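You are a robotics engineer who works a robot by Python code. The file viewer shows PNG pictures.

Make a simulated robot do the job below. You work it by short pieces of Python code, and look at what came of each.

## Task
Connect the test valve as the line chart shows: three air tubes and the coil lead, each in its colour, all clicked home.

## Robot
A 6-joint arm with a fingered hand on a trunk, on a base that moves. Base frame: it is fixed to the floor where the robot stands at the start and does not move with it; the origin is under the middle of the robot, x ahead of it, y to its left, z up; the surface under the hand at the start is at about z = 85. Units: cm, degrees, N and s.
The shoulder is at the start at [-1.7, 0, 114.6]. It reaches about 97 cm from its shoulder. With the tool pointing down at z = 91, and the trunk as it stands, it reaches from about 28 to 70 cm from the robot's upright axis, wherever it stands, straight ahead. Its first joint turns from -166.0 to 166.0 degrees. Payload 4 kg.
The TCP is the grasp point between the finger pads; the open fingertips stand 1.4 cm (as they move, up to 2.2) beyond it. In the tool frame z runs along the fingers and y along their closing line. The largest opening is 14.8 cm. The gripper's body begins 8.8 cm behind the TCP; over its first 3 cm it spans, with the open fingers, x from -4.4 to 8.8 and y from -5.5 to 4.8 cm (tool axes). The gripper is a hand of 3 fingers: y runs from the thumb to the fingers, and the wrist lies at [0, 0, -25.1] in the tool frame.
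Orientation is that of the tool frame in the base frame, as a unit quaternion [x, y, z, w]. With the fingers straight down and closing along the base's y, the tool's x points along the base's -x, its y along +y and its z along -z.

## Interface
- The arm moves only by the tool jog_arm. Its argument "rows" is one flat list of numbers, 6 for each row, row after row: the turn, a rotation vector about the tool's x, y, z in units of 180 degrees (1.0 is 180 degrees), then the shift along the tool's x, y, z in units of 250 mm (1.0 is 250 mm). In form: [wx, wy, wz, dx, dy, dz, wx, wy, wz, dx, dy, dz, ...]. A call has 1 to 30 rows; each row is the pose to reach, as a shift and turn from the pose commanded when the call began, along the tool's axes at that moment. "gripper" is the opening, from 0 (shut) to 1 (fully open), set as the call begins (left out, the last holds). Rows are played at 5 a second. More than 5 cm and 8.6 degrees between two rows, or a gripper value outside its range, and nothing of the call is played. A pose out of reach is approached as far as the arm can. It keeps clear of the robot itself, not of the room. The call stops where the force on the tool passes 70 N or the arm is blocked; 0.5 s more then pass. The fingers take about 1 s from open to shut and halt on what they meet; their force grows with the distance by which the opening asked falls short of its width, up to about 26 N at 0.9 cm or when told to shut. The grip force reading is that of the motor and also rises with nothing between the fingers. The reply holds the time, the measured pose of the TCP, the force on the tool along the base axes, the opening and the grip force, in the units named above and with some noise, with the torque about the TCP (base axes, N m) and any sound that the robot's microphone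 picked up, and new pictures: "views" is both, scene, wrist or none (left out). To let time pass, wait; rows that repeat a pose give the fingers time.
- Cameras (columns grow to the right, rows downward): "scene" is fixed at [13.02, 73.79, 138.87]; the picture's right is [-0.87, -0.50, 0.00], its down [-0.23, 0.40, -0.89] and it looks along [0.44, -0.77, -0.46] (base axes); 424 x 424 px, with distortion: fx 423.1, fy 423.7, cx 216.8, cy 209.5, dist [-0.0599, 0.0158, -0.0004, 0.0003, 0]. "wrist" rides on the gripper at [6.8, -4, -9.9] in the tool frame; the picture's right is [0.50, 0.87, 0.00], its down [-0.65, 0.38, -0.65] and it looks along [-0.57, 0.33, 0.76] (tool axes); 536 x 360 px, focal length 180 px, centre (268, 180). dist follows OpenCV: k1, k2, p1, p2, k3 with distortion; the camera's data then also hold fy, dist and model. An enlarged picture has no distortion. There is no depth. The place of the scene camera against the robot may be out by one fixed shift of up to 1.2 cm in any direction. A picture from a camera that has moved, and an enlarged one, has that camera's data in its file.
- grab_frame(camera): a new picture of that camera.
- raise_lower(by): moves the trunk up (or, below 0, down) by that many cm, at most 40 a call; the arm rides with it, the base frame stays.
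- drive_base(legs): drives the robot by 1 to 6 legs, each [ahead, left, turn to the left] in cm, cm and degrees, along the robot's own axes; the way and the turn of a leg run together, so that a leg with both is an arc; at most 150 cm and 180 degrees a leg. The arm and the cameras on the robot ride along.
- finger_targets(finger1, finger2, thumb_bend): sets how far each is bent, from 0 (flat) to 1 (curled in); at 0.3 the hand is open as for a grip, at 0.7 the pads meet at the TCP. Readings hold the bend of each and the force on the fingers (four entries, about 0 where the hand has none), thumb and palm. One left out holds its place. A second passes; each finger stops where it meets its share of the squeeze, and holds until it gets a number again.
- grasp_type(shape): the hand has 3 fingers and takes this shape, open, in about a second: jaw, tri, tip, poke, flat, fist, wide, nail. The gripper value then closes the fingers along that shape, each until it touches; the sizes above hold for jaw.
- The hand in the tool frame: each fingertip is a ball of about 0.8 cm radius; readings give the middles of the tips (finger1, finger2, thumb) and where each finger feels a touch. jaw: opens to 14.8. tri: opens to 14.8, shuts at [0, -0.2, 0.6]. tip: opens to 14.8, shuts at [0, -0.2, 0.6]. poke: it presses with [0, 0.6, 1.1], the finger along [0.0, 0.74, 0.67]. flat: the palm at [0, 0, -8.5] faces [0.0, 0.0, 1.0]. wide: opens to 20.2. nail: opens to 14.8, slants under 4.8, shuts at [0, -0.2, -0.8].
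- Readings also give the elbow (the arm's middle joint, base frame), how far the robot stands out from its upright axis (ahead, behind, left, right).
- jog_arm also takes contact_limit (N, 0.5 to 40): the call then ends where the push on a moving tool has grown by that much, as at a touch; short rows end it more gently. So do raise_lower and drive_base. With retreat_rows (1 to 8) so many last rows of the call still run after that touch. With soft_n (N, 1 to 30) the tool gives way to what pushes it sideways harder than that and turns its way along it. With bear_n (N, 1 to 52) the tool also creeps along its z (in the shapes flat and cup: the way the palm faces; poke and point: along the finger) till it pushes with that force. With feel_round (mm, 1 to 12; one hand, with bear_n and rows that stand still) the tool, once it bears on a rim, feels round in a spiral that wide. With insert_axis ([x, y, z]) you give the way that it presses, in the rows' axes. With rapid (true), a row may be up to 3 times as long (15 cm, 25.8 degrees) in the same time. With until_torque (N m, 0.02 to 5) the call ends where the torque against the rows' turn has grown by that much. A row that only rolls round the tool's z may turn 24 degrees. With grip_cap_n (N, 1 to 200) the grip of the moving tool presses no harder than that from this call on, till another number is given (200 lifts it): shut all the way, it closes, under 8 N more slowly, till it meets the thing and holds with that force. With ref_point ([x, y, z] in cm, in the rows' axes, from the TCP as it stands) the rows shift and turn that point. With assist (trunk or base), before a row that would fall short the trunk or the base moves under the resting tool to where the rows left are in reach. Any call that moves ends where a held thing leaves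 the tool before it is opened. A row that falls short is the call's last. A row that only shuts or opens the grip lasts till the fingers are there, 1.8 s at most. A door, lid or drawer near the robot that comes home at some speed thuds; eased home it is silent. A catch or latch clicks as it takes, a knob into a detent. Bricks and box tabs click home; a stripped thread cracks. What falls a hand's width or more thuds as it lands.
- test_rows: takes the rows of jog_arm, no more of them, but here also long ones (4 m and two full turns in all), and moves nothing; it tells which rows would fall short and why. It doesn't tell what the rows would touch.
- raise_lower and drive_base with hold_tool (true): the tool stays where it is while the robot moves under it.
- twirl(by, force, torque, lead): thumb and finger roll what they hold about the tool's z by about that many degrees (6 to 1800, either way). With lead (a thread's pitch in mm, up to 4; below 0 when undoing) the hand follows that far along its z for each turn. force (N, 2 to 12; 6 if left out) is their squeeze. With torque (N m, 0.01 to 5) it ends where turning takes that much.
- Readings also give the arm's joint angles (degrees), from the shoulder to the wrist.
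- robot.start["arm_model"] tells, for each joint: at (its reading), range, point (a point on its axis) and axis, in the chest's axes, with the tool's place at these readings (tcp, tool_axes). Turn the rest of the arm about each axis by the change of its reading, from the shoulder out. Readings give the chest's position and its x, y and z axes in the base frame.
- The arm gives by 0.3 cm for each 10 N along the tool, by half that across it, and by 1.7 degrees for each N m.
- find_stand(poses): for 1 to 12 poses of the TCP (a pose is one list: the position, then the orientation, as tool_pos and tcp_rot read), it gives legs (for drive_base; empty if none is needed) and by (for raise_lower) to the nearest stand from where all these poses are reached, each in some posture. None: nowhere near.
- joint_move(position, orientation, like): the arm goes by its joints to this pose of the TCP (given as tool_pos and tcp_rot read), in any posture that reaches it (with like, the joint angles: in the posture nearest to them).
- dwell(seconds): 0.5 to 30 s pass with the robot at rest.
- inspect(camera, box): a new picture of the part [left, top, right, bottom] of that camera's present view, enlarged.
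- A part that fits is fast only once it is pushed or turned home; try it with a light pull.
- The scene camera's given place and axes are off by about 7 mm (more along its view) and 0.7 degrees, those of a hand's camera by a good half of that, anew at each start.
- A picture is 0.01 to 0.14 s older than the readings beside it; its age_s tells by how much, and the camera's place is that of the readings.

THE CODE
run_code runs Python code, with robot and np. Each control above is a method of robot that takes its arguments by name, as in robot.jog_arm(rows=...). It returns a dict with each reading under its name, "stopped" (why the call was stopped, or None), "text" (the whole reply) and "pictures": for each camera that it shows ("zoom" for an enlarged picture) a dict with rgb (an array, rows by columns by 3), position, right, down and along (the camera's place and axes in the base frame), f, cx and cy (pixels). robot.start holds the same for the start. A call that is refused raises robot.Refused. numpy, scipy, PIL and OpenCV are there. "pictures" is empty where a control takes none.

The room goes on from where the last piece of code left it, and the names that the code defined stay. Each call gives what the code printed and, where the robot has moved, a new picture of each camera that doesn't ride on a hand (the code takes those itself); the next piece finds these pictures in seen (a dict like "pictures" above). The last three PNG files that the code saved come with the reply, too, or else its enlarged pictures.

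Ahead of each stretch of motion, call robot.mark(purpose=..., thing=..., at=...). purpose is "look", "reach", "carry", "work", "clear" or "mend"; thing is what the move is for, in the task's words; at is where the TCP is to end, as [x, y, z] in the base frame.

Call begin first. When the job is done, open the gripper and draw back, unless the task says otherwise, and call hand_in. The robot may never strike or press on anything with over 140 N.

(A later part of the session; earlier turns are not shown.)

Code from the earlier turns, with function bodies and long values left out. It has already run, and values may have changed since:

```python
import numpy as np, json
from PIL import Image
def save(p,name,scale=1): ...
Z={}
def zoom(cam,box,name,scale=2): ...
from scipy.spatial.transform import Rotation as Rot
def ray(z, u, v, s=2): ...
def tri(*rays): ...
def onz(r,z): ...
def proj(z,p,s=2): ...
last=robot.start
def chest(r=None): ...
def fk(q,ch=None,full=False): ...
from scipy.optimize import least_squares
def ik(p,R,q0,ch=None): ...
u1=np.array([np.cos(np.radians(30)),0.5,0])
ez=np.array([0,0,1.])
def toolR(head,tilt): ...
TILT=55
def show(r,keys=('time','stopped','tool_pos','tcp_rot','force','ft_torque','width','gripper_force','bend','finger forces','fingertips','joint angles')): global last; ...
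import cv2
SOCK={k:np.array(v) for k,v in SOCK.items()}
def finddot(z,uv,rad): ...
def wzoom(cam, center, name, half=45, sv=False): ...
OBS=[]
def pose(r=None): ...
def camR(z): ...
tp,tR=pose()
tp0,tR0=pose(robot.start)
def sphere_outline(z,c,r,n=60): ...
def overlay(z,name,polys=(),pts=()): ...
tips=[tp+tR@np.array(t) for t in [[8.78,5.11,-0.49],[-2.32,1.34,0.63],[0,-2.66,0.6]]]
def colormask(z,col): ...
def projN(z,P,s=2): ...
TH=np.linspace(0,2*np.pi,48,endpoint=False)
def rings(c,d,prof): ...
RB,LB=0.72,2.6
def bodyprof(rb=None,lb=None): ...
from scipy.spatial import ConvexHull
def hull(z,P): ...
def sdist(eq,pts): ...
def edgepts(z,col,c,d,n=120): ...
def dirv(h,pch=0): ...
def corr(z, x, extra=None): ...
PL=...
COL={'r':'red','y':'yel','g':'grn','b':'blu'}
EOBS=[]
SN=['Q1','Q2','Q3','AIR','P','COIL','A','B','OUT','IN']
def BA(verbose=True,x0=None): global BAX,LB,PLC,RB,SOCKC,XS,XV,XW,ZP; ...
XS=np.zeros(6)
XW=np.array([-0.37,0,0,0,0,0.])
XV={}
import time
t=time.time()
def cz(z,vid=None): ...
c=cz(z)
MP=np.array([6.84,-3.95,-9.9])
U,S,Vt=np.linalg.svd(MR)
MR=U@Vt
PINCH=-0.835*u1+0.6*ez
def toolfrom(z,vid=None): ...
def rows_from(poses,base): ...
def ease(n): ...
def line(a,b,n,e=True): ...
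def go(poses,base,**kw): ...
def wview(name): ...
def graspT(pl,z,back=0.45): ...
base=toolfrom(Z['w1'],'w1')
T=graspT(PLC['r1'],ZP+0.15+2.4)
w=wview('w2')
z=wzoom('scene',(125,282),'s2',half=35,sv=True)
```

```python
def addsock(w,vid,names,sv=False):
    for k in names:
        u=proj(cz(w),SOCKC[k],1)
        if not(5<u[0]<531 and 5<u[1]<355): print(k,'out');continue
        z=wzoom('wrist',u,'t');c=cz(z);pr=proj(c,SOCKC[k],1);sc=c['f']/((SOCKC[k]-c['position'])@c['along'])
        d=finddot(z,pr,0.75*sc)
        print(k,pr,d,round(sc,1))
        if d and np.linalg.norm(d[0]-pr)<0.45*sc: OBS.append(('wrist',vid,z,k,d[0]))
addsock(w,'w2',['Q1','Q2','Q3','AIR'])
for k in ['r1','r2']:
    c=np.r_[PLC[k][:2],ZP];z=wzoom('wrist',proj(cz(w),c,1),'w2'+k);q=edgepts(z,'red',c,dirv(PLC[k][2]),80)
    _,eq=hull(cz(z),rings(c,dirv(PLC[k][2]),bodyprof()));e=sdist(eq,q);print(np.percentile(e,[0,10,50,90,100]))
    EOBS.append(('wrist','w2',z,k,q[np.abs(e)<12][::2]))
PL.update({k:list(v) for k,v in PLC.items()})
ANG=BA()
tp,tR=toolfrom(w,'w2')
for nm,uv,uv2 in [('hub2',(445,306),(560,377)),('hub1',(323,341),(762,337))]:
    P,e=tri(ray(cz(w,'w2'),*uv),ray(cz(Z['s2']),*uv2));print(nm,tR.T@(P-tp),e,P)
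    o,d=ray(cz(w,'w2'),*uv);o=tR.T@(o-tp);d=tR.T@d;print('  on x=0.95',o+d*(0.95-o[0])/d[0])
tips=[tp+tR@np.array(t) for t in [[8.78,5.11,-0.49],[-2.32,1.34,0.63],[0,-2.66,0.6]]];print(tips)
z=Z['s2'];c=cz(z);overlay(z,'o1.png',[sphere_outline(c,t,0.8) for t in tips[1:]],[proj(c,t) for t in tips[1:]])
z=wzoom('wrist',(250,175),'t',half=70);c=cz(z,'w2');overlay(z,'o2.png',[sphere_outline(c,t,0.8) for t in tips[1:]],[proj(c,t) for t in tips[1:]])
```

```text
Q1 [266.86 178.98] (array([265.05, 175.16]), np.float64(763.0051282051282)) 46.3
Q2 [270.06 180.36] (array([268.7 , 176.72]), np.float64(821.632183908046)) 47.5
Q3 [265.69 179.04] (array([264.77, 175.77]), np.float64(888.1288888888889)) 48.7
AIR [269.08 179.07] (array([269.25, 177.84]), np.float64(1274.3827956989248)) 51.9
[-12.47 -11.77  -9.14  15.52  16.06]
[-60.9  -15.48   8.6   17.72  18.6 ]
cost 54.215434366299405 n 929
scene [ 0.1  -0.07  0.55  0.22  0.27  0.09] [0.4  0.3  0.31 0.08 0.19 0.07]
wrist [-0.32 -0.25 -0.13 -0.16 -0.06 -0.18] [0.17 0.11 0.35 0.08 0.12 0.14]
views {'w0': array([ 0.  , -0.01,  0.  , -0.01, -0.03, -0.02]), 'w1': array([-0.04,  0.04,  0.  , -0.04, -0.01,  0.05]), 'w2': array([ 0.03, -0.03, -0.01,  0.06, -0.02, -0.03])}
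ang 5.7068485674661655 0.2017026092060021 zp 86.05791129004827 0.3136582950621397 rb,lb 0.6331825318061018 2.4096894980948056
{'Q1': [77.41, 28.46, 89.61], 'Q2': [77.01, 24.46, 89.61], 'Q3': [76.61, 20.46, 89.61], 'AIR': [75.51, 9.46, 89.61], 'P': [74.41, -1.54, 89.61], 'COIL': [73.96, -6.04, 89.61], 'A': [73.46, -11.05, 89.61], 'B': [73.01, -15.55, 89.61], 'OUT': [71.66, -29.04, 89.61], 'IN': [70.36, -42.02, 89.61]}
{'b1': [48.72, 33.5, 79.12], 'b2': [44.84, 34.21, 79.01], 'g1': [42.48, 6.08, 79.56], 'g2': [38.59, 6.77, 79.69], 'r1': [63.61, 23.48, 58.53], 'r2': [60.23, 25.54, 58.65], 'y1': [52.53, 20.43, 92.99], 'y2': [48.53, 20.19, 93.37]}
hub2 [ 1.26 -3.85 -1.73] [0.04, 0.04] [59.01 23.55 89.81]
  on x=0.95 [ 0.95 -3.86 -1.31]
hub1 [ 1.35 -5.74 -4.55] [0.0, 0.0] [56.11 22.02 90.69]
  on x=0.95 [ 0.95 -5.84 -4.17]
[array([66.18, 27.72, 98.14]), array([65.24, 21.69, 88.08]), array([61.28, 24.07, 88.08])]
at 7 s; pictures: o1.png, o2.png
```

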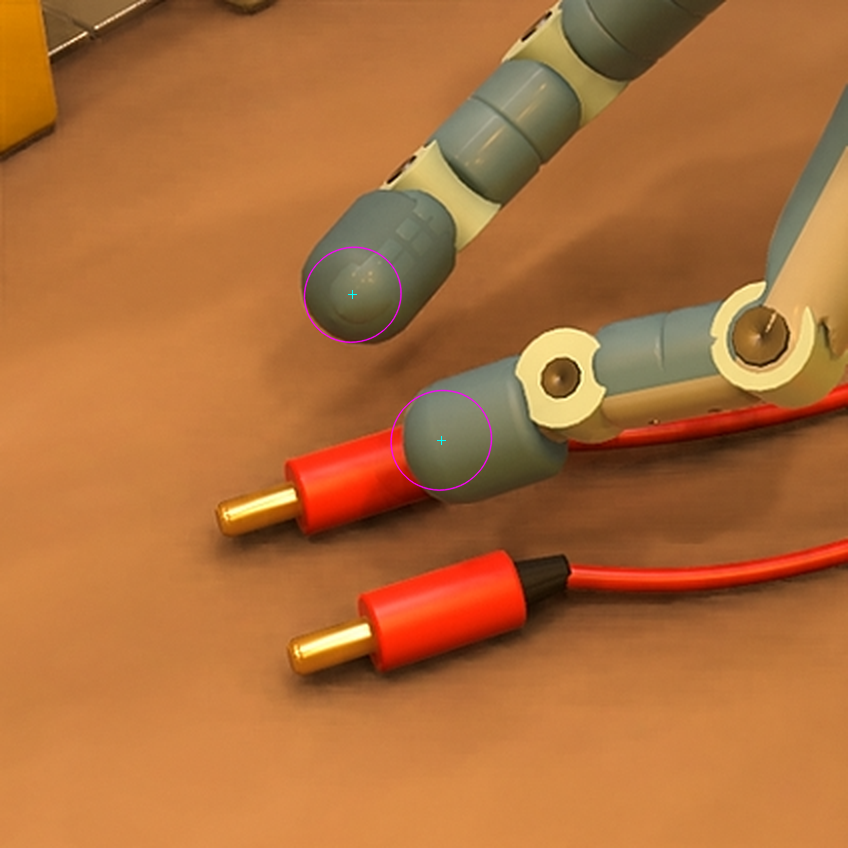

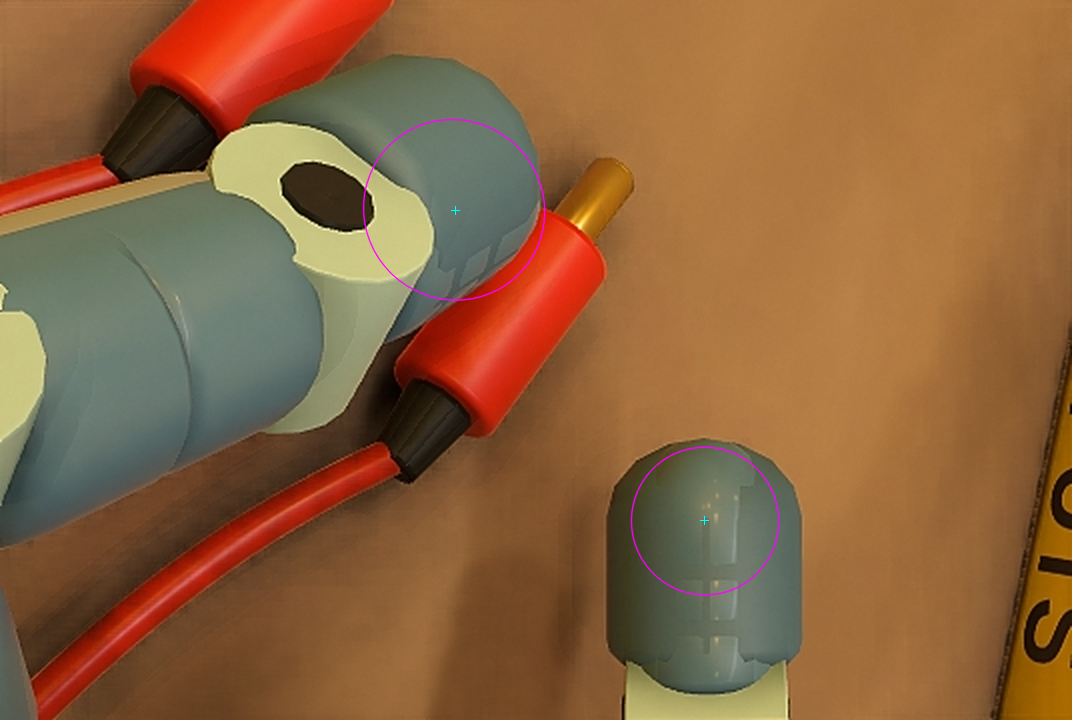

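```python
base=toolfrom(Z['w2'],'w2')
T=graspT(PLC['r1'],ZP+0.15+0.2);print(base[0],T[0])
r=robot.finger_targets(finger2=0.63,thumb_bend=0.63);show(r)
dz=np.array([0,0,1.])
poses=line(base,(T[0]+dz*0.5,T[1]),4,e=False)+[(T[0]+dz*h,T[1]) for h in np.arange(0.38,-0.7,-0.1)]
r=go(poses,base,contact_limit=2.5);print(r['text'])
w=wview('w3');print(toolfrom(w)[0])
z=wzoom('wrist',proj(cz(w),np.r_[PLC['r1'][:2],ZP],1),'w3r1',sv=True)
z=wzoom('scene',(125,282),'s3',half=35,sv=True)
```

```text
[63.38 23.11 89.53] [63.37 23.09 87.44]
{'time': 8.2, 'stopped': None, 'tool_pos': [63.41, 22.96, 89.61], 'tcp_rot': [0.633, 0.621, 0.448, -0.112], 'force': [-0.5, 0.2, -0.2], 'ft_torque': [-0.05, 0.01, 0.01], 'width': 10.02, 'gripper_force': 0.1, 'bend': [0.12, 0.63, 0.63], 'finger forces': [0.0, 0.0, 0.0, 0.0, 0.0, 0.0], 'fingertips': [[8.78, 5.11, -0.49], [-1.88, 0.98, 0.59], [0.04, -2.1, 0.64]], 'joint angles': [-5.8, 51.4, 0.0, 91.5, -78.8, -41.2, 97.3]}
extra {'mean force': [-0.16, 0.09, 0.18]}
{'time': 11.7, 'stopped': "stopped in row 15: the force on the tool changed by as much as was asked; the commanded pose now lies on the row's line, as far along as the tool got", 'tool_pos': [63.53, 23.11, 87.04], 'tcp_rot': [0.635, 0.621, 0.445, -0.112], 'force': [0.1, 0.1, 2.4], 'ft_torque': [0.04, 0.01, 0.0], 'width': 10.0, 'gripper_force': 0.5, 'bend': [0.12, 0.63, 0.62], 'finger forces': [0.0, 0.1, 0.1, 0.0, 1.5, 0.0], 'fingertips': [[8.78, 5.11, -0.49], [-1.88, 0.98, 0.59], [0.04, -2.1, 0.64]], 'joint angles': [-5.8, 54.3, 0.0, 90.0, -77.8, -41.2, 95.9]}
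extra {'touch': [None, None, [-0.52, -2.33, 1.49]], "joints allow a turn about the tool's z of": [70.0, -270.0], 'stopped in row 15': "the force on the tool changed by as much as was asked; the commanded pose now lies on the row's line, as far along as the tool got"}
time: 11.7
tool_pos: [63.53, 23.11, 87.04]
tcp_rot: [0.635, 0.621, 0.445, -0.112]
force: [0.1, 0.1, 2.4]
ft_torque: [0.04, 0.01, 0.0]
width: 10.0
gripper_force: 0.5
shape: fingers
bend: [0.12, 0.63, 0.62]
finger forces: [0.0, 0.1, 0.1, 0.0, 1.5, 0.0]
fingertips: [[8.78, 5.11, -0.49], [-1.88, 0.98, 0.59], [0.04, -2.1, 0.64]]
touch: [-, -, [-0.52, -2.33, 1.49]]
joint angles: [-5.8, 54.3, 0.0, 90.0, -77.8, -41.2, 95.9]
elbow: [32.66, 2.99, 129.63]
joints allow a turn about the tool's z of: [70.0, -270.0]
trunk travel left (down, up): [-29.4, 2.3]
robot x, y, heading: [0.22, 0.36, -0.1]
stands out: [67.4, 26.1, 34.5, 26.0]
chest position: [-4.71, 0.16, 115.01]
chest axes: [[0.9942, -0.0001, -0.1079], [0.0001, 1.0, 0.0001], [0.1079, -0.0001, 0.9942]]
stopped in row 15: the force on the tool changed by as much as was asked; the commanded pose now lies on the row's line, as far along as the tool got
[63.27 23.04 87.35]
at 12 s; pictures: scene, w3r1.png, s3.png
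```

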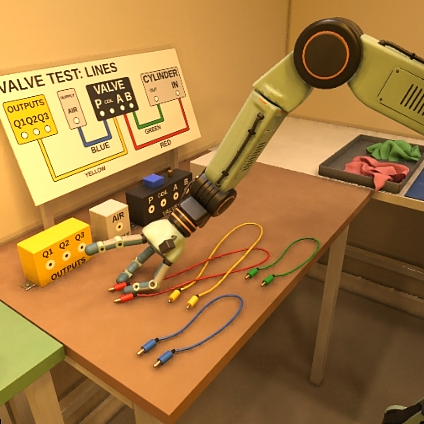

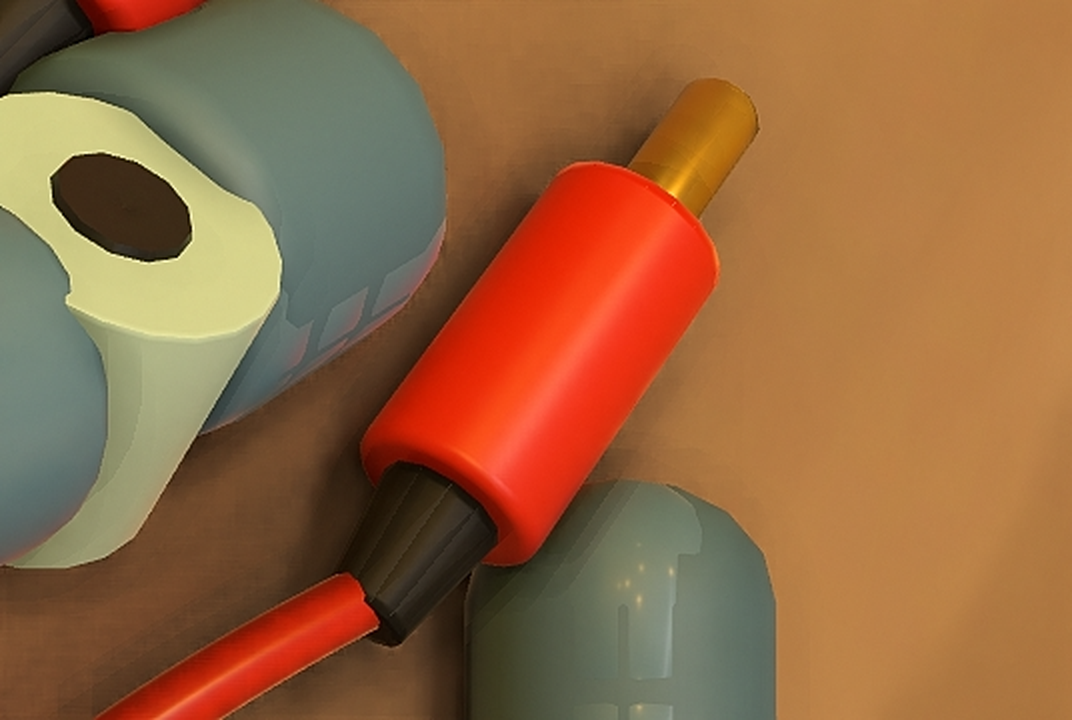

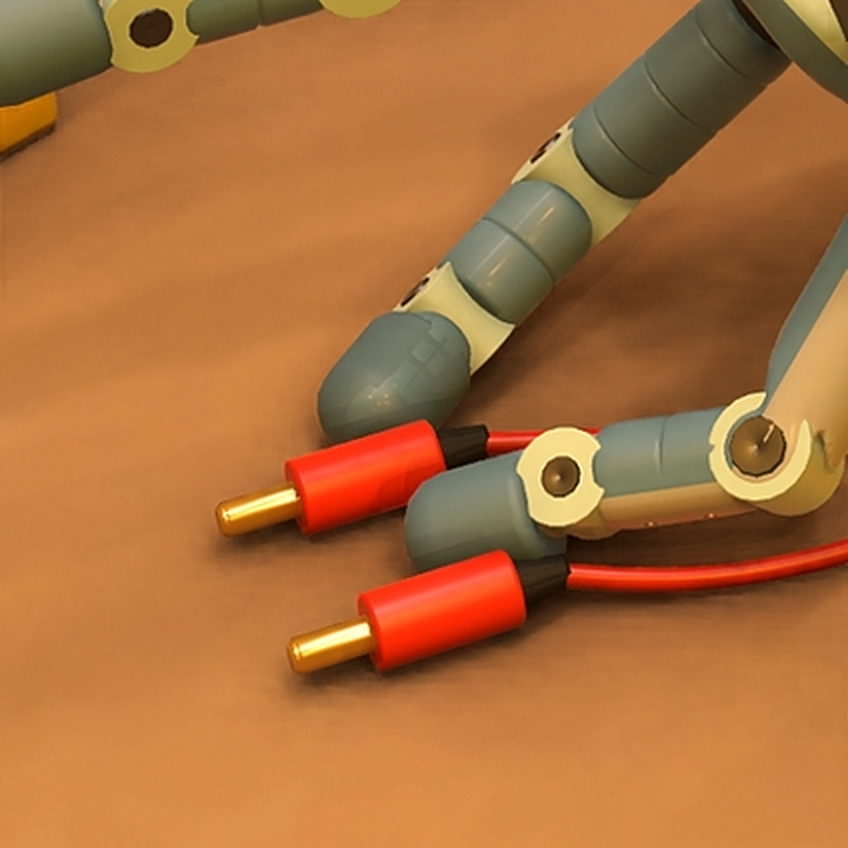

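```python
def fitview(z,vid,socks,plugs,prior=(0.3,0.2)):
    # pose correction of one view from known sockets / plugs
    def f(x):
        res=[x[:3]/prior[0],x[3:]/prior[1]]
        for zz,k,uv in socks: res.append((projN(corr(zz,XW,x),[SOCKC[k]],1)[0]-uv)/0.5)
        for zz,k,q in plugs:
            _,eq=hull(corr(zz,XW,x),rings(np.r_[PLC[k][:2],ZP],dirv(PLC[k][2]),bodyprof()));e=sdist(eq,q)+0.5;res.append(np.sign(e)*np.sqrt(2*np.log1p((e/2)**2))*0.45)
        return np.concatenate(res)
    s=least_squares(f,np.zeros(6),x_scale=0.1);XV[vid]=s.x;print('view',vid,s.x,s.cost);return s.x
n0=len(OBS);addsock(w,'w3',['Q1','Q2','Q3','AIR'])
c=np.r_[PLC['r1'][:2],ZP];z=Z['w3r1'];q=edgepts(z,'red',c,dirv(PLC['r1'][2]),60)
fitview(w,'w3',[(o[2],o[3],o[4]) for o in OBS[n0:]],[(z,'r1',q)])
EOBS.append(('wrist','w3',z,'r1',q))
tp,tR=toolfrom(w,'w3');print(tp,Rot.from_matrix(tR).as_quat().round(4).tolist())
tips=[tp+tR@np.array(t) for t in [[8.78,5.11,-0.49],[-1.83,1.05,0.6],[0,-2.1,0.6]]]
d=dirv(PLC['r1'][2]);B=np.c_[d,np.cross([0,0,1],d),[0,0,1]]
print([B.T@(t-c) for t in tips])
hp,_=hull(cz(z,'w3'),rings(c,d,bodyprof()));overlay(z,'o1.png',[np.vstack([hp,hp[:1]])]+[sphere_outline(cz(z,'w3'),t,0.8) for t in tips[1:]],q)
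z=Z['s3'];cc=cz(z);overlay(z,'o2.png',[sphere_outline(cc,t,0.8) for t in tips[1:]],[proj(cc,t) for t in tips[1:]])
for i in range(3):
    ww=wview('t');print(toolfrom(ww)[0],ww['age_s'])
```

```text
Q1 [267.83 179.02] (array([279.37, 178.45]), np.float64(950.3037037037037)) 49.3
Q2 [265.25 178.71] (array([276.89, 180.37]), np.float64(1043.1711111111113)) 51.1
Q3 [266.95 180.03] (array([278.68, 184.25]), np.float64(1128.8224043715848)) 52.5
AIR [270.02 180.  ] (array([281.5 , 193.09]), np.float64(1649.705389221557)) 56.2
view w3 [ 0.13 -0.01 -0.22  0.05  0.06  0.07] 8.821805861526288
[63.38 23.05 87.13] [0.6352, 0.6208, 0.4452, -0.1142]
[array([ 4.98, -0.05,  9.64]), array([-0.61, -1.85, -0.14]), array([-0.61,  1.79, -0.13])]
[63.27 23.04 87.35] 0.044
[63.27 23.04 87.35] 0.044
[63.27 23.04 87.35] 0.044
at 12 s; pictures: o1.png, o2.png
```

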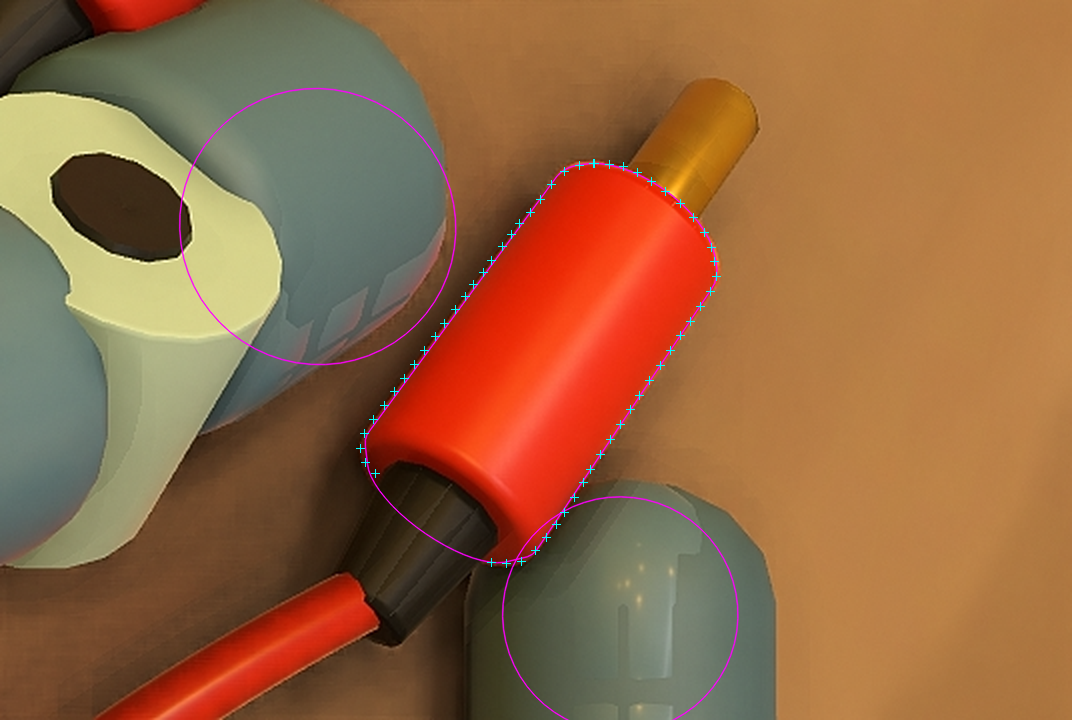

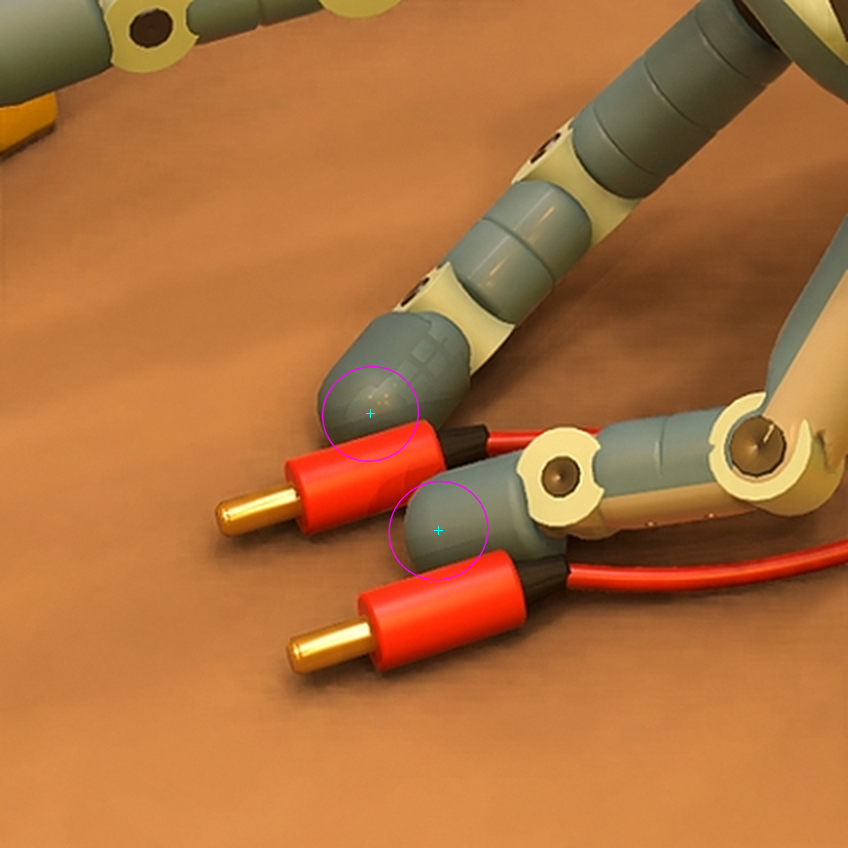

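```python
RD={'w0':([29.31,-29.36,112.82],[0,1,0,0]),'w1':([61.34,20.64,96.12],[0.641,0.614,0.447,-0.112]),'w2':([63.41,22.99,89.61],[0.633,0.621,0.448,-0.112]),'w3':([63.53,23.11,87.04],[0.635,0.621,0.445,-0.112])}
Z['w0']=dict(robot.start['pictures']['wrist']);Z['w0']['cam']='wrist';Z['hand']['cam']='scene'
for n in ['w1tips','w1f1']: Z[n]['cam']='wrist'
ut=np.array([0,-1.,0]);u2=np.array([-u1[0],0.5,0])
FD={'t':ut,'1':u1,'2':u2}
def ref(n,uv,rad):
    d=finddot(Z[n],(np.array(uv)+0.5)/2-0.5,rad)
    o=(d[0]+0.5)*2-0.5 if d else np.array(uv,float)
    if np.linalg.norm(o-uv)>4: print('far',n,uv,o);o=np.array(uv,float)
    return o
# (picture, view, finger, side vector, config key, knuckle, uv, sigma)
sT=np.array([1.,0,0]);s1c=np.array([0.5,-0.866,0])
HUB=[('w0','w0','t',sT,'A',1,ref('w0',(235,337),26),1.5),('w0','w0','t',sT,'A',2,ref('w0',(262,231),14),1.2),
('w0','w0','1',s1c,'A',1,ref('w0',(878,338),22),1.5),('w0','w0','1',s1c,'A',2,ref('w0',(836,231),14),1.2),
('hand','w0','2',np.array([0.5,0.866,0]),'A',1,np.array([223,561.]),1.5),('hand','w0','2',np.array([0.5,0.866,0]),'A',2,np.array([172,662.]),1.5),
('hand','w0','1',-s1c,'A',1,np.array([584,598.]),1.5),('hand','w0','1',-s1c,'A',2,np.array([596,713.]),1.5),
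('hand','w0','1',-s1c,'F',1,ref('hand',(604,586),9),1.5),('hand','w0','1',-s1c,'F',2,ref('hand',(641,694),8),1.5),
('w1','w1','t',sT,'B',1,ref('w1',(323,341),20),1.5),('w1tips','w1','t',sT,'B',2,ref('w1tips',(328,197),30),3),
('w1','w1','1',s1c,'F',1,ref('w1',(950,343),24),1.5),('w1','w1','1',s1c,'F',2,ref('w1',(948,214),18),1.5),
('s1tips','w1','1',s1c,'F',1,ref('s1tips',(392,130),15),1.5),('s1tips','w1','1',s1c,'F',2,ref('s1tips',(185,174),14),1.5),
('s1tips','w1','t',sT,'B',1,np.array([778,617.]),2),('s1tips','w1','t',sT,'B',2,np.array([585,659.]),2),
('s2','w2','t',sT,'B',1,np.array([762,337.]),2),('s2','w2','t',sT,'B',2,np.array([560,377.]),2),
('w3r1','w3','t',sT,'C',2,ref('w3r1',(121,207),42),4),('s3','w3','t',sT,'C',2,np.array([561,476.]),2),('s3','w3','1',s1c,'F',2,ref('s3',(151,28),13),2)]
def viewprior(v):
    # pose of the view from the TCP reading, as a correction to the picture's own pose
    zc=corr(Z[v],np.zeros(6));Rr=Rot.from_quat(RD[v][1]).as_matrix();Rc=camR(zc)@MR.T
    return np.r_[np.array(RD[v][0])+Rc@MP-zc['position'],np.degrees(Rot.from_matrix(Rr@Rc.T).as_rotvec())]
for v in RD: print(v,viewprior(v))
def BA2():
    global XS,XW,XV,SOCKC,PLC,ZP,RB,LB,KN,ANG
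    vids=sorted({o[1] for o in OBS+EOBS if o[0]=='wrist'});pn=sorted({o[3] for o in EOBS});kn=sorted({(h[4],h[5]) for h in HUB});VP={v:viewprior(v) for v in vids}
    def unpack(x):
        xs,xw=x[:6],x[6:12];i=12
        xv={v:x[i+6*j:i+6*j+6] for j,v in enumerate(vids)};i+=6*len(vids)
        x0_,ang,zs=x[i:i+3];i+=3
        S={k:np.array([x0_+np.tan(np.radians(ang))*x[i+j],x[i+j],zs]) for j,k in enumerate(SN)};i+=10
        zp,rb,lb=x[i:i+3];i+=3
        P={k:x[i+3*j:i+3*j+3] for j,k in enumerate(pn)};i+=3*len(pn)
        K={k:x[i+2*j:i+2*j+2] for j,k in enumerate(kn)};i+=2*len(kn)
        return xs,xw,xv,S,zp,rb,lb,P,ang,K,x[i:i+2]
    CR={}
    def cr(z):
        if id(z) not in CR: CR[id(z)]=camR(z)
        return CR[id(z)]
    def f(x,dbg=False):
        xs,xw,xv,S,zp,rb,lb,P,ang,K,H=unpack(x);res=[xs[:3]/0.8,xs[3:]/0.7,xw[:3]/0.4,xw[3:]/0.4]
        for v in vids: res+= [xv[v][:3]/0.12,xv[v][3:]/0.1,(xv[v][:3]-VP[v][:3])/0.1,(xv[v][3:]-VP[v][3:])/0.12]
        Rs=Rot.from_rotvec(np.radians(xs[3:])).as_matrix();Rw=Rot.from_rotvec(np.radians(xw[3:])).as_matrix();RV={v:Rot.from_rotvec(np.radians(xv[v][3:])).as_matrix() for v in vids}
        def cz_(cam,vid,z):
            Rc=cr(z);o={'f':z['f'],'cx':z['cx'],'cy':z['cy']}
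            if cam=='scene': o['position']=z['position']+Rc@xs[:3];R2=Rc@Rs
            else: o['position']=z['position']+Rc@xw[:3]+xv[vid][:3];R2=RV[vid]@Rc@Rw
            o['right'],o['down'],o['along']=R2.T;return o
        for cam,vid,z,k,uv in OBS: res.append((projN(cz_(cam,vid,z),[S[k]],1)[0]-uv)/0.5)
        for cam,vid,z,k,q in EOBS:
            _,eq=hull(cz_(cam,vid,z),rings(np.r_[P[k][:2],zp],dirv(P[k][2]),bodyprof(rb,lb)))
            e=sdist(eq,q)+0.5;res.append(np.sign(e)*np.sqrt(2*np.log1p((e/2)**2))*0.45)
        for n,vid,fi,side,cfg,k,uv,sg in HUB:
            Rt=RV[vid]@cr(Z[vid])@MR.T;tp=Z[vid]['position']+xv[vid][:3]-Rt@MP
            pt=FD[fi]*K[(cfg,k)][0]+ez*K[(cfg,k)][1]+side*H[k-1]
            e=projN(cz_(Z[n]['cam'],vid,Z[n]),[tp+Rt@pt])[0]-uv;res.append(e/sg)
            if dbg: print(n,fi,cfg,k,e)
        return np.concatenate(res)
    K0={('A',1):[7,-4.5],('A',2):[8.2,-1.5],('B',1):[5.7,-4.3],('B',2):[3.85,-1.4],('C',2):[3.4,-1.4],('F',1):[7.5,-5],('F',2):[9.6,-2.3]}
    x=np.r_[XS,XW,np.concatenate([XV.get(v,np.zeros(6)) for v in vids]),74.56,5.7,89.5,[SOCKC[k][1] for k in SN],ZP,RB,LB,np.concatenate([PLC[k] for k in pn]),np.concatenate([K0[k] for k in kn]),1.05,1.0]
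    s=least_squares(f,x,x_scale=0.1,max_nfev=30)
    XS,XW,xv,SOCKC,ZP,RB,LB,P,ANG,KN,H=unpack(s.x);XV.update(xv);PLC.update(P)
    sd=np.sqrt(np.diag(np.linalg.inv(s.jac.T@s.jac)));u=unpack(sd);f(s.x,True)
    print('cost',s.cost,'n',len(s.fun));print('scene',XS,u[0]);print('wrist',XW,u[1]);print('views',XV);print('ang',ANG,u[8],'zp',ZP,u[4],'rb,lb',RB,LB,'K',KN,H)
    print({k:v.round(2).tolist() for k,v in SOCKC.items()});print({k:v.round(2).tolist() for k,v in PLC.items()})
t=time.time();BA2();print(time.time()-t)
tp,tR=toolfrom(w,'w3');c=np.r_[PLC['r1'][:2],ZP]
tips=[tp+tR@np.array(t) for t in [[8.78,5.11,-0.49],[-1.83,1.05,0.6],[0,-2.1,0.6]]]
d=dirv(PLC['r1'][2]);B=np.c_[d,np.cross([0,0,1],d),[0,0,1]]
print(tp,[B.T@(t-c) for t in tips])
```

```text
w0 [ 0.08  0.14 -0.15 -0.01 -0.01  0.02]
w1 [-0.03 -0.02 -0.01 -0.15  0.04  0.09]
w2 [ 0.07 -0.14  0.08 -0.1   0.04  0.01]
w3 [ 0.26  0.07 -0.31 -0.13 -0.09 -0.01]
w0 t A 1 [-1.77  0.15]
w0 t A 2 [1.99 0.13]
w0 1 A 1 [-1.24 -0.12]
w0 1 A 2 [1.57 0.27]
hand 2 A 1 [ 0.52 -0.41]
hand 2 A 2 [-0.8  -0.34]
hand 1 A 1 [-0.75  0.78]
hand 1 A 2 [0.55 0.34]
hand 1 F 1 [-0.15 -0.28]
hand 1 F 2 [ 0.06 -0.46]
w1 t B 1 [-0.57  1.57]
w1tips t B 2 [ 1.21 -0.69]
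w1 1 F 1 [-0.12 -0.81]
w1 1 F 2 [0.64 0.  ]
s1tips 1 F 1 [ 0.43 -0.29]
s1tips 1 F 2 [0.36 0.1 ]
s1tips t B 1 [-1.27  0.57]
s1tips t B 2 [ 0.3  -1.06]
s2 t B 1 [-0.13  0.69]
s2 t B 2 [0.82 1.26]
w3r1 t C 2 [-0.18  0.72]
s3 t C 2 [-0.2   0.34]
s3 1 F 2 [-0.49  1.7 ]
cost 77.75687913032846 n 1073
scene [-0.46  0.23  1.28  0.24  0.38  0.17] [0.17 0.13 0.16 0.04 0.09 0.04]
wrist [-0.27 -0.16  0.46 -0.16 -0.18 -0.04] [0.02 0.09 0.11 0.06 0.06 0.06]
views {'w0': array([ 0.05,  0.06, -0.09, -0.04, -0.05, -0.02]), 'w1': array([-0.  ,  0.05,  0.02, -0.11,  0.  ,  0.03]), 'w2': array([ 0.04, -0.06,  0.04,  0.02,  0.01, -0.02]), 'w3': array([ 0.13, -0.01, -0.2 , -0.03, -0.01,  0.04])}
ang 5.8437776484129555 0.08198064353714103 zp 85.71490430793702 0.1210823138237468 rb,lb 0.6348480607006898 2.411167624054576 K {('A', 1): array([ 6.65, -4.7 ]), ('A', 2): array([ 7.83, -1.5 ]), ('B', 1): array([ 5.5 , -4.11]), ('B', 2): array([ 3.59, -1.3 ]), ('C', 2): array([ 3.17, -1.34]), ('F', 1): array([ 7.26, -5.19]), ('F', 2): array([ 9.19, -2.39])} [0.89 0.82]
{'Q1': [77.78, 28.33, 89.26], 'Q2': [77.37, 24.35, 89.26], 'Q3': [76.96, 20.37, 89.26], 'AIR': [75.84, 9.42, 89.26], 'P': [74.72, -1.53, 89.26], 'COIL': [74.26, -6.0, 89.26], 'A': [73.75, -10.99, 89.26], 'B': [73.3, -15.47, 89.26], 'OUT': [71.92, -28.9, 89.26], 'IN': [70.6, -41.83, 89.26]}
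{'b1': [49.22, 33.43, 79.02], 'b2': [45.36, 34.16, 78.88], 'g1': [42.95, 6.15, 79.49], 'g2': [39.08, 6.85, 79.57], 'r1': [64.05, 23.41, 58.17], 'r2': [60.67, 25.48, 58.54], 'y1': [52.98, 20.4, 92.89], 'y2': [49.01, 20.18, 93.08]}
30.91194987297058
[63.4  23.03 87.16] [array([ 4.8 ,  0.37, 10.02]), array([-0.77, -1.48,  0.23]), array([-0.8 ,  2.17,  0.24])]
at 12 s; pictures: none, as the robot has not moved
```

```python
base=(tp,tR)
sh=B@np.array([0.3,-0.35,0])
r=go([(tp+sh*0.5+dz*0.03,tR),(tp+sh+dz*0.03,tR),(tp+sh-dz*0.13,tR)],base)
r=robot.finger_targets(finger2=0.72,thumb_bend=0.72);show(r)
w=wview('w4');print(toolfrom(w)[0])
z=wzoom('wrist',proj(cz(w),np.r_[PLC['r1'][:2],ZP],1),'w4r1',sv=True)
z=wzoom('scene',(125,282),'s4',half=35,sv=True)
```

```text
{'time': 12.8, 'stopped': None, 'tool_pos': [63.98, 23.06, 86.92], 'tcp_rot': [0.635, 0.622, 0.445, -0.113], 'force': [0.2, 0.6, 1.6], 'ft_torque': [-0.02, 0.0, -0.01], 'width': 9.9, 'gripper_force': 1.1, 'bend': [0.12, 0.63, 0.61], 'finger forces': [0.0, 1.0, 0.0, 0.0, 0.1, 0.0], 'fingertips': [[8.78, 5.11, -0.49], [-1.64, 0.98, 0.62], [-0.03, -2.02, 0.2]], 'joint angles': [-5.8, 54.9, 0.0, 88.7, -78.6, -41.1, 96.9]}
extra {'touch': [None, [-2.55, 0.93, 1.11], None], "joints allow a turn about the tool's z of": [70.0, -270.0]}
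{'time': 14.1, 'stopped': None, 'tool_pos': [64.01, 23.04, 86.96], 'tcp_rot': [0.635, 0.621, 0.446, -0.112], 'force': [1.1, -1.0, 1.9], 'ft_torque': [0.0, -0.06, 0.01], 'width': 8.68, 'gripper_force': 5.8, 'bend': [0.12, 0.61, 0.72], 'finger forces': [0.0, 7.1, 0.0, 0.0, 5.1, 0.1], 'fingertips': [[8.78, 5.11, -0.49], [-1.69, 1.49, 0.95], [-0.01, 0.13, -0.13]], 'joint angles': [-5.7, 54.8, 0.0, 88.7, -78.5, -41.1, 96.8]}
extra {'mean force': [0.17, 0.13, 1.35], 'touch': [None, [-1.59, 1.12, 1.12], [-0.53, 0.25, 0.68]]}
[63.87 22.97 87.26]
at 14 s; pictures: scene, w4r1.png, s4.png
```

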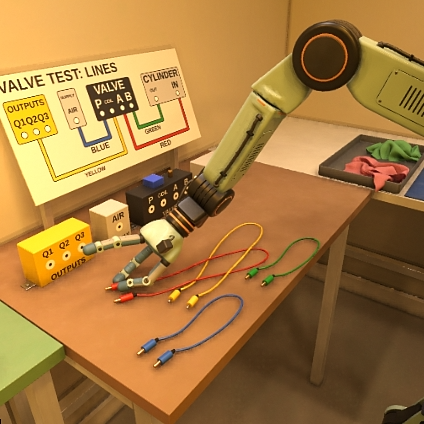

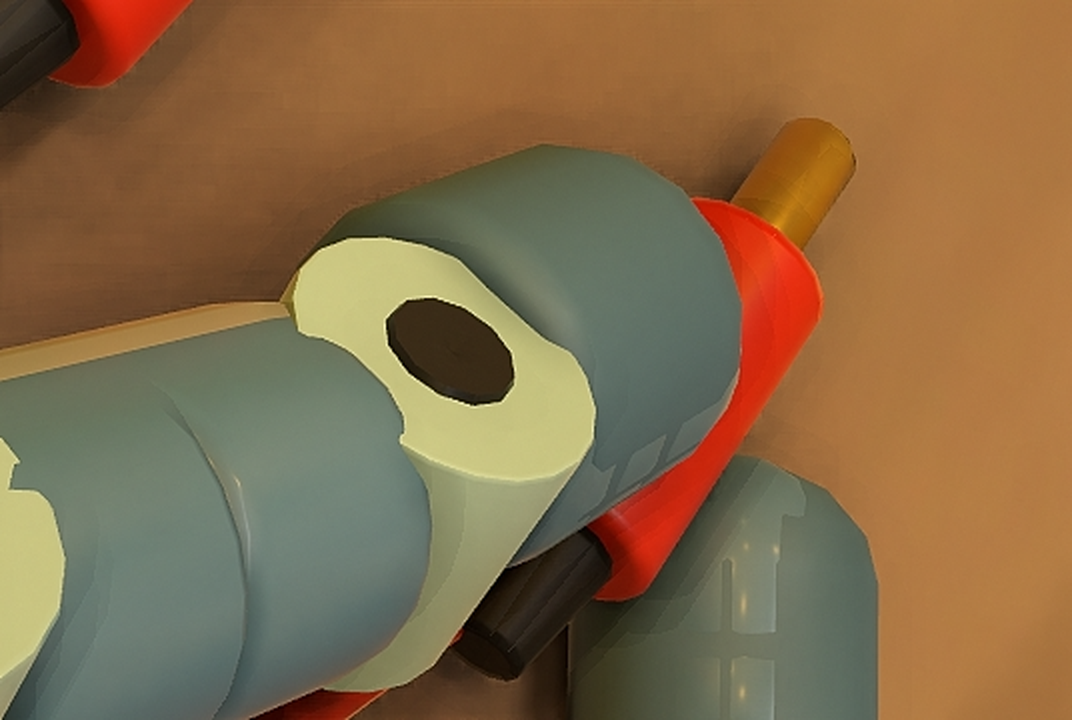

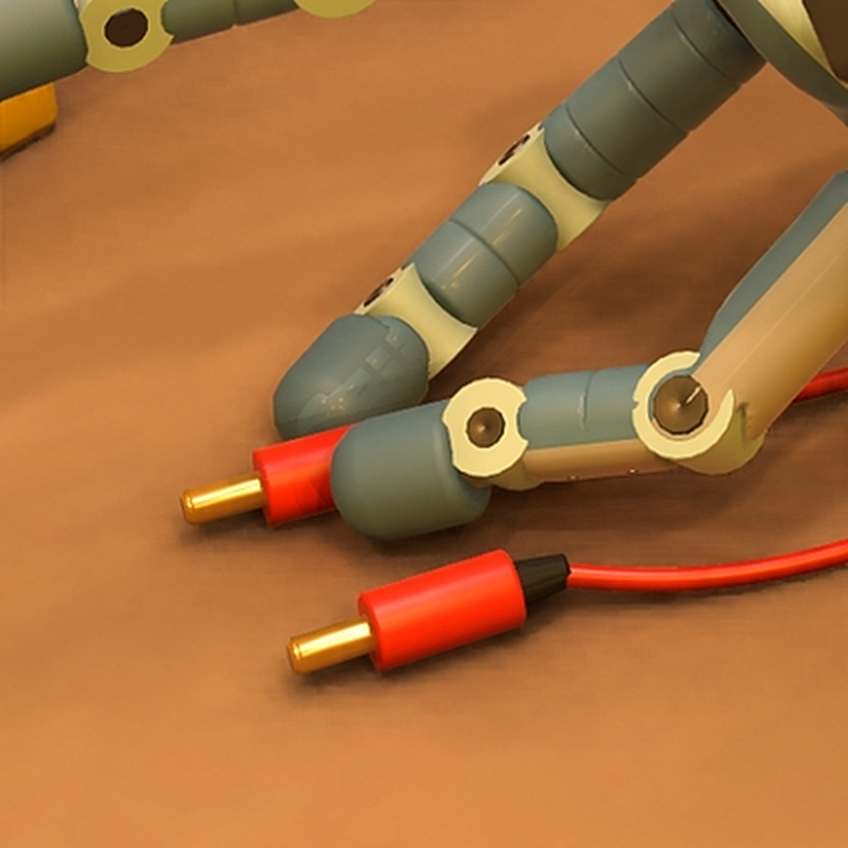

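```python
def reg(vid,socks,r=None):
    # register the present wrist view on sockets
    r=r or last;RD[vid]=(r['tool_pos'],r['tcp_rot']);XV[vid]=viewprior(vid)*0.6
    w=Z[vid];obs=[]
    for k in socks:
        u=proj(cz(w,vid),SOCKC[k],1)
        if not(5<u[0]<531 and 5<u[1]<355): continue
        z=wzoom('wrist',u,'t');c=cz(z,vid);pr=proj(c,SOCKC[k],1);sc=c['f']/((SOCKC[k]-c['position'])@c['along'])
        d=finddot(z,pr,0.8*sc)
        if d and np.linalg.norm(d[0]-pr)<0.45*sc: obs.append((z,k,d[0]))
    vp=viewprior(vid)
    def f(x):
        res=[x[:3]/0.13,x[3:]/0.1,(x[:3]-vp[:3])/0.1,(x[3:]-vp[3:])/0.12]
        for zz,k,uv in obs: res.append((projN(corr(zz,XW,x),[SOCKC[k]],1)[0]-uv)/0.6)
        return np.concatenate(res)
    s=least_squares(f,XV[vid],x_scale=0.1);XV[vid]=s.x;print('view',vid,[o[1] for o in obs],s.x,'prior',vp,'cost',round(s.cost,1))
    return obs
obs=reg('w4',['Q1','Q2','Q3','AIR'])
tp,tR=toolfrom(Z['w4'],'w4');print(tp)
uvw=ref('w4r1',(451,351),42)
P,e=tri(ray(cz(Z['w4r1'],'w4'),*uvw),ray(cz(Z['s4']),485,427));print('hub2',tR.T@(P-tp),e)
o,d_=ray(cz(Z['w4r1'],'w4'),*uvw);o=tR.T@(o-tp);d_=tR.T@d_;print('  on x=0.82',o+d_*(0.82-o[0])/d_[0])
LP=1.4;RP=0.28
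def fullprof(lp=None): 
    lp=lp or LP
    return [(LB/2+lp,RP-0.08),(LB/2+lp-0.1,RP),(LB/2,RP)]
def drawplug(z,cc,c,d,name,extra=(),pts=(),lp=None):
    hp,_=hull(cc,rings(c,d,bodyprof()));h2,_=hull(cc,rings(c,d,fullprof(lp)))
    overlay(z,name,[np.vstack([hp,hp[:1]]),np.vstack([h2,h2[:1]])]+list(extra),pts)
def fitplug(views,col,c0,h0,p0=0,prior=None,tol=12,it=2):
    x=np.r_[c0,h0,p0]
    E=[(cc,edgepts(z,col,np.array(c0),dirv(h0,p0),150)) for z,cc in views]
    for cc_ in (6,2,1.2):
        def f(x):
            res=[]
            for cc,q in E:
                _,eq=hull(cc,rings(x[:3],dirv(x[3],x[4]),bodyprof()));e=sdist(eq,q)+0.5;res.append(np.sign(e)*np.sqrt(2*np.log1p((e/cc_)**2))*0.4)
            if prior: res.append(prior(x))
            return np.concatenate(res)
        s=least_squares(f,x,x_scale=[0.1,0.1,0.1,2,2]);x=s.x
    sd=np.sqrt(np.diag(np.linalg.pinv(s.jac.T@s.jac)))
    return x,sd,E
# pin tip and front face by hand, both cameras
A_,e=tri(ray(cz(Z['w4r1'],'w4'),826,148),ray(cz(Z['s4']),186,508));print('tip',A_,e)
B_,e=tri(ray(cz(Z['w4r1'],'w4'),490,648),ray(cz(Z['s4']),186,508));
tips=[tp+tR@np.array(t) for t in last['fingertips']];print(tips)
c0=A_-dirv(58)*2.55
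drawplug(Z['w4r1'],cz(Z['w4r1'],'w4'),c0,dirv(58),'o1.png',[sphere_outline(cz(Z['w4r1'],'w4'),t,0.8) for t in tips[1:]])
drawplug(Z['s4'],cz(Z['s4']),c0,dirv(58),'o2.png',[sphere_outline(cz(Z['s4']),t,0.8) for t in tips[1:]])
drawplug(Z['w3r1'],cz(Z['w3r1'],'w3'),c,dirv(PLC['r1'][2]),'o3.png')
```

```text
view w4 ['Q1', 'Q2', 'Q3', 'AIR'] [ 0.05  0.06 -0.19 -0.01 -0.04 -0.01] prior [ 0.14  0.07 -0.3  -0.01 -0.1  -0.04] cost 2.5
[63.93 23.04 87.08]
hub2 [ 0.68 -1.88 -1.15] [0.06, 0.06]
  on x=0.82 [ 0.82 -1.87 -1.33]
tip [66.18 25.48 85.66] [0.02, 0.02]
[array([66.79, 27.7 , 95.65]), array([65.94, 22.23, 85.95]), array([63.99, 22.91, 87.2 ])]
at 14 s; pictures: o1.png, o2.png, o3.png
```

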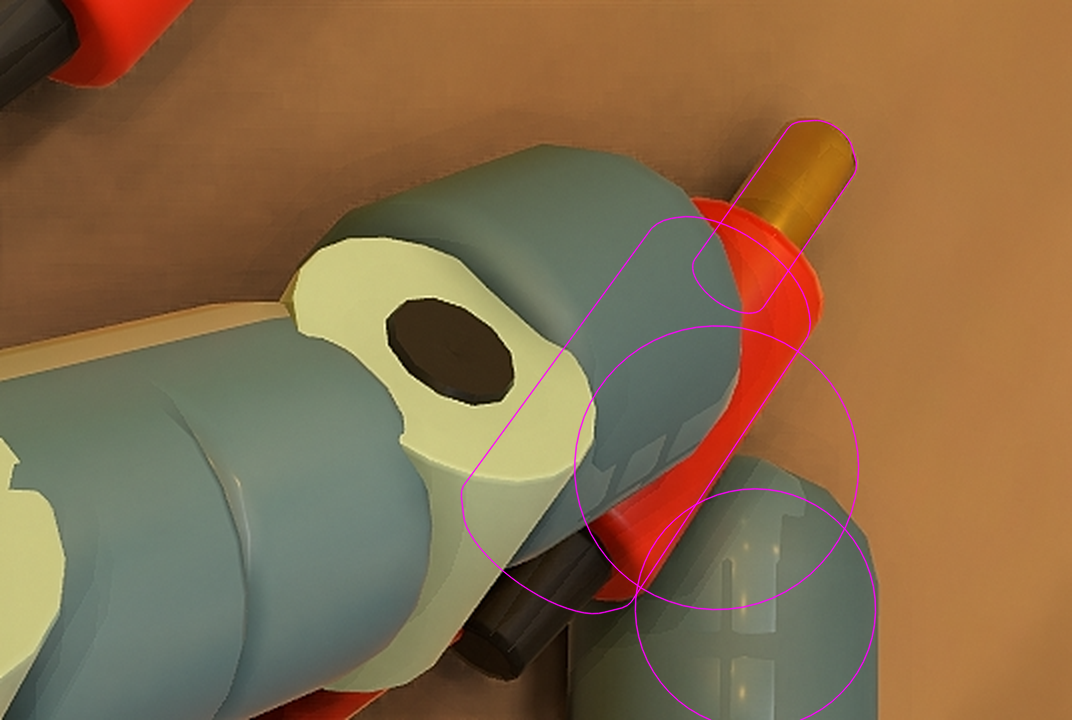

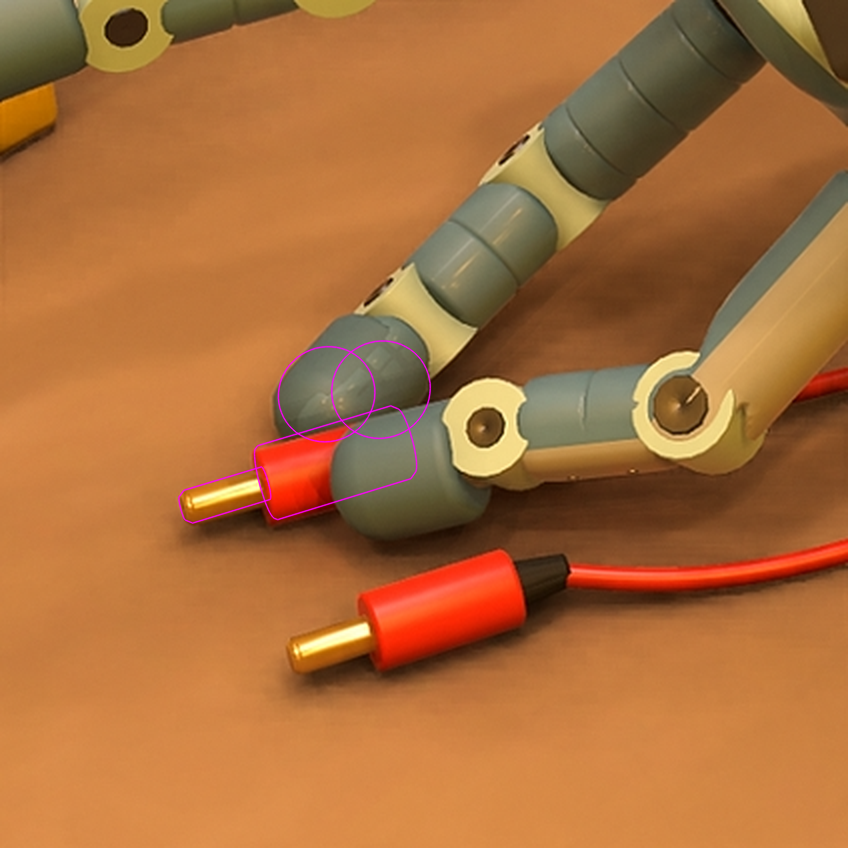

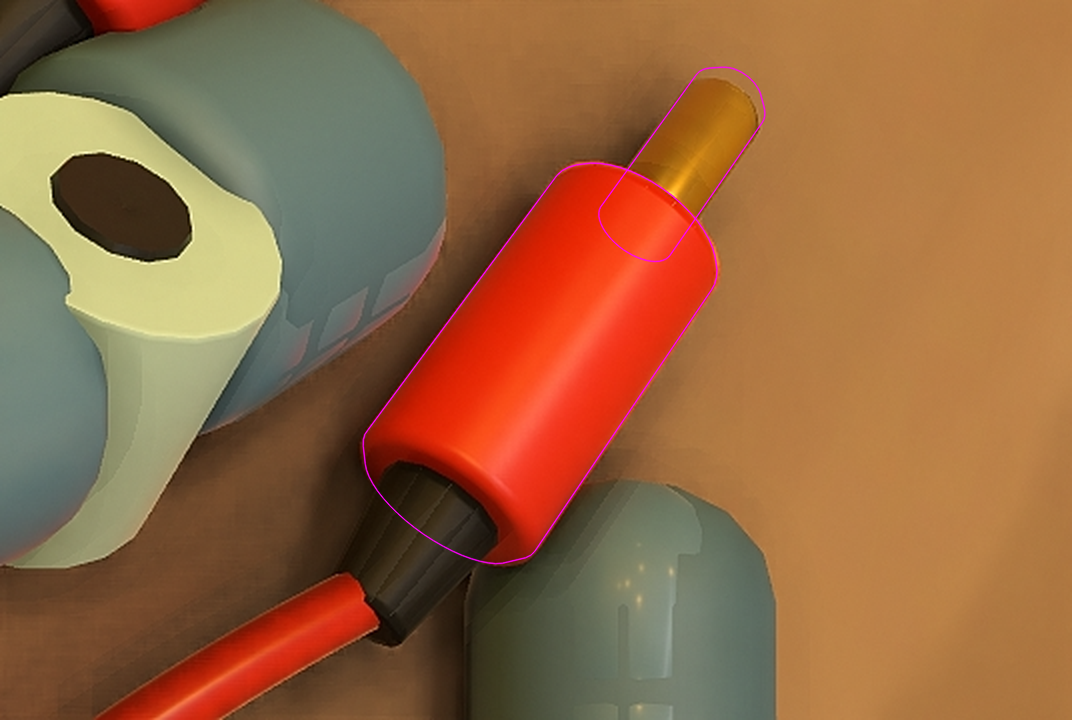

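```python
LP=1.3
robot.mark(purpose='carry',thing='red air tube, first plug',at=[71.0,-11.2,90.3])
r=go([(tp+dz*h,tR) for h in (0.4,1.1,2.0,3.0,3.8,4.2)],(tp,tR))
w=wview('w5');obs=reg('w5',['Q1','Q2','Q3','AIR'])
z=wzoom('wrist',(258,172),'w5r1',sv=True)
z=wzoom('scene',(120,268),'s5',half=35,sv=True)
```

```text
{'time': 16.0, 'stopped': None, 'tool_pos': [63.96, 23.16, 91.26], 'tcp_rot': [0.635, 0.621, 0.445, -0.112], 'force': [0.8, -0.7, -0.2], 'ft_torque': [0.03, -0.01, -0.01], 'width': 9.25, 'gripper_force': 2.9, 'bend': [0.12, 0.64, 0.7], 'finger forces': [0.2, 2.8, 0.0, 0.0, 2.8, 0.1], 'fingertips': [[8.78, 5.11, -0.49], [-1.43, 1.01, 0.92], [-0.01, -0.94, 0.76]], 'joint angles': [-5.8, 49.7, 0.0, 90.8, -82.0, -40.5, 101.5]}
extra {'touch': [None, [-1.26, 0.41, 0.99], [-0.5, -0.59, 0.84]], "joints allow a turn about the tool's z of": [70.0, -270.0]}
view w5 ['Q1', 'Q2', 'Q3', 'AIR'] [ 0.04  0.03 -0.1  -0.03  0.02 -0.01] prior [ 0.1   0.09 -0.1  -0.09  0.01 -0.02] cost 1.0
at 16 s; pictures: scene, w5r1.png, s5.png
```

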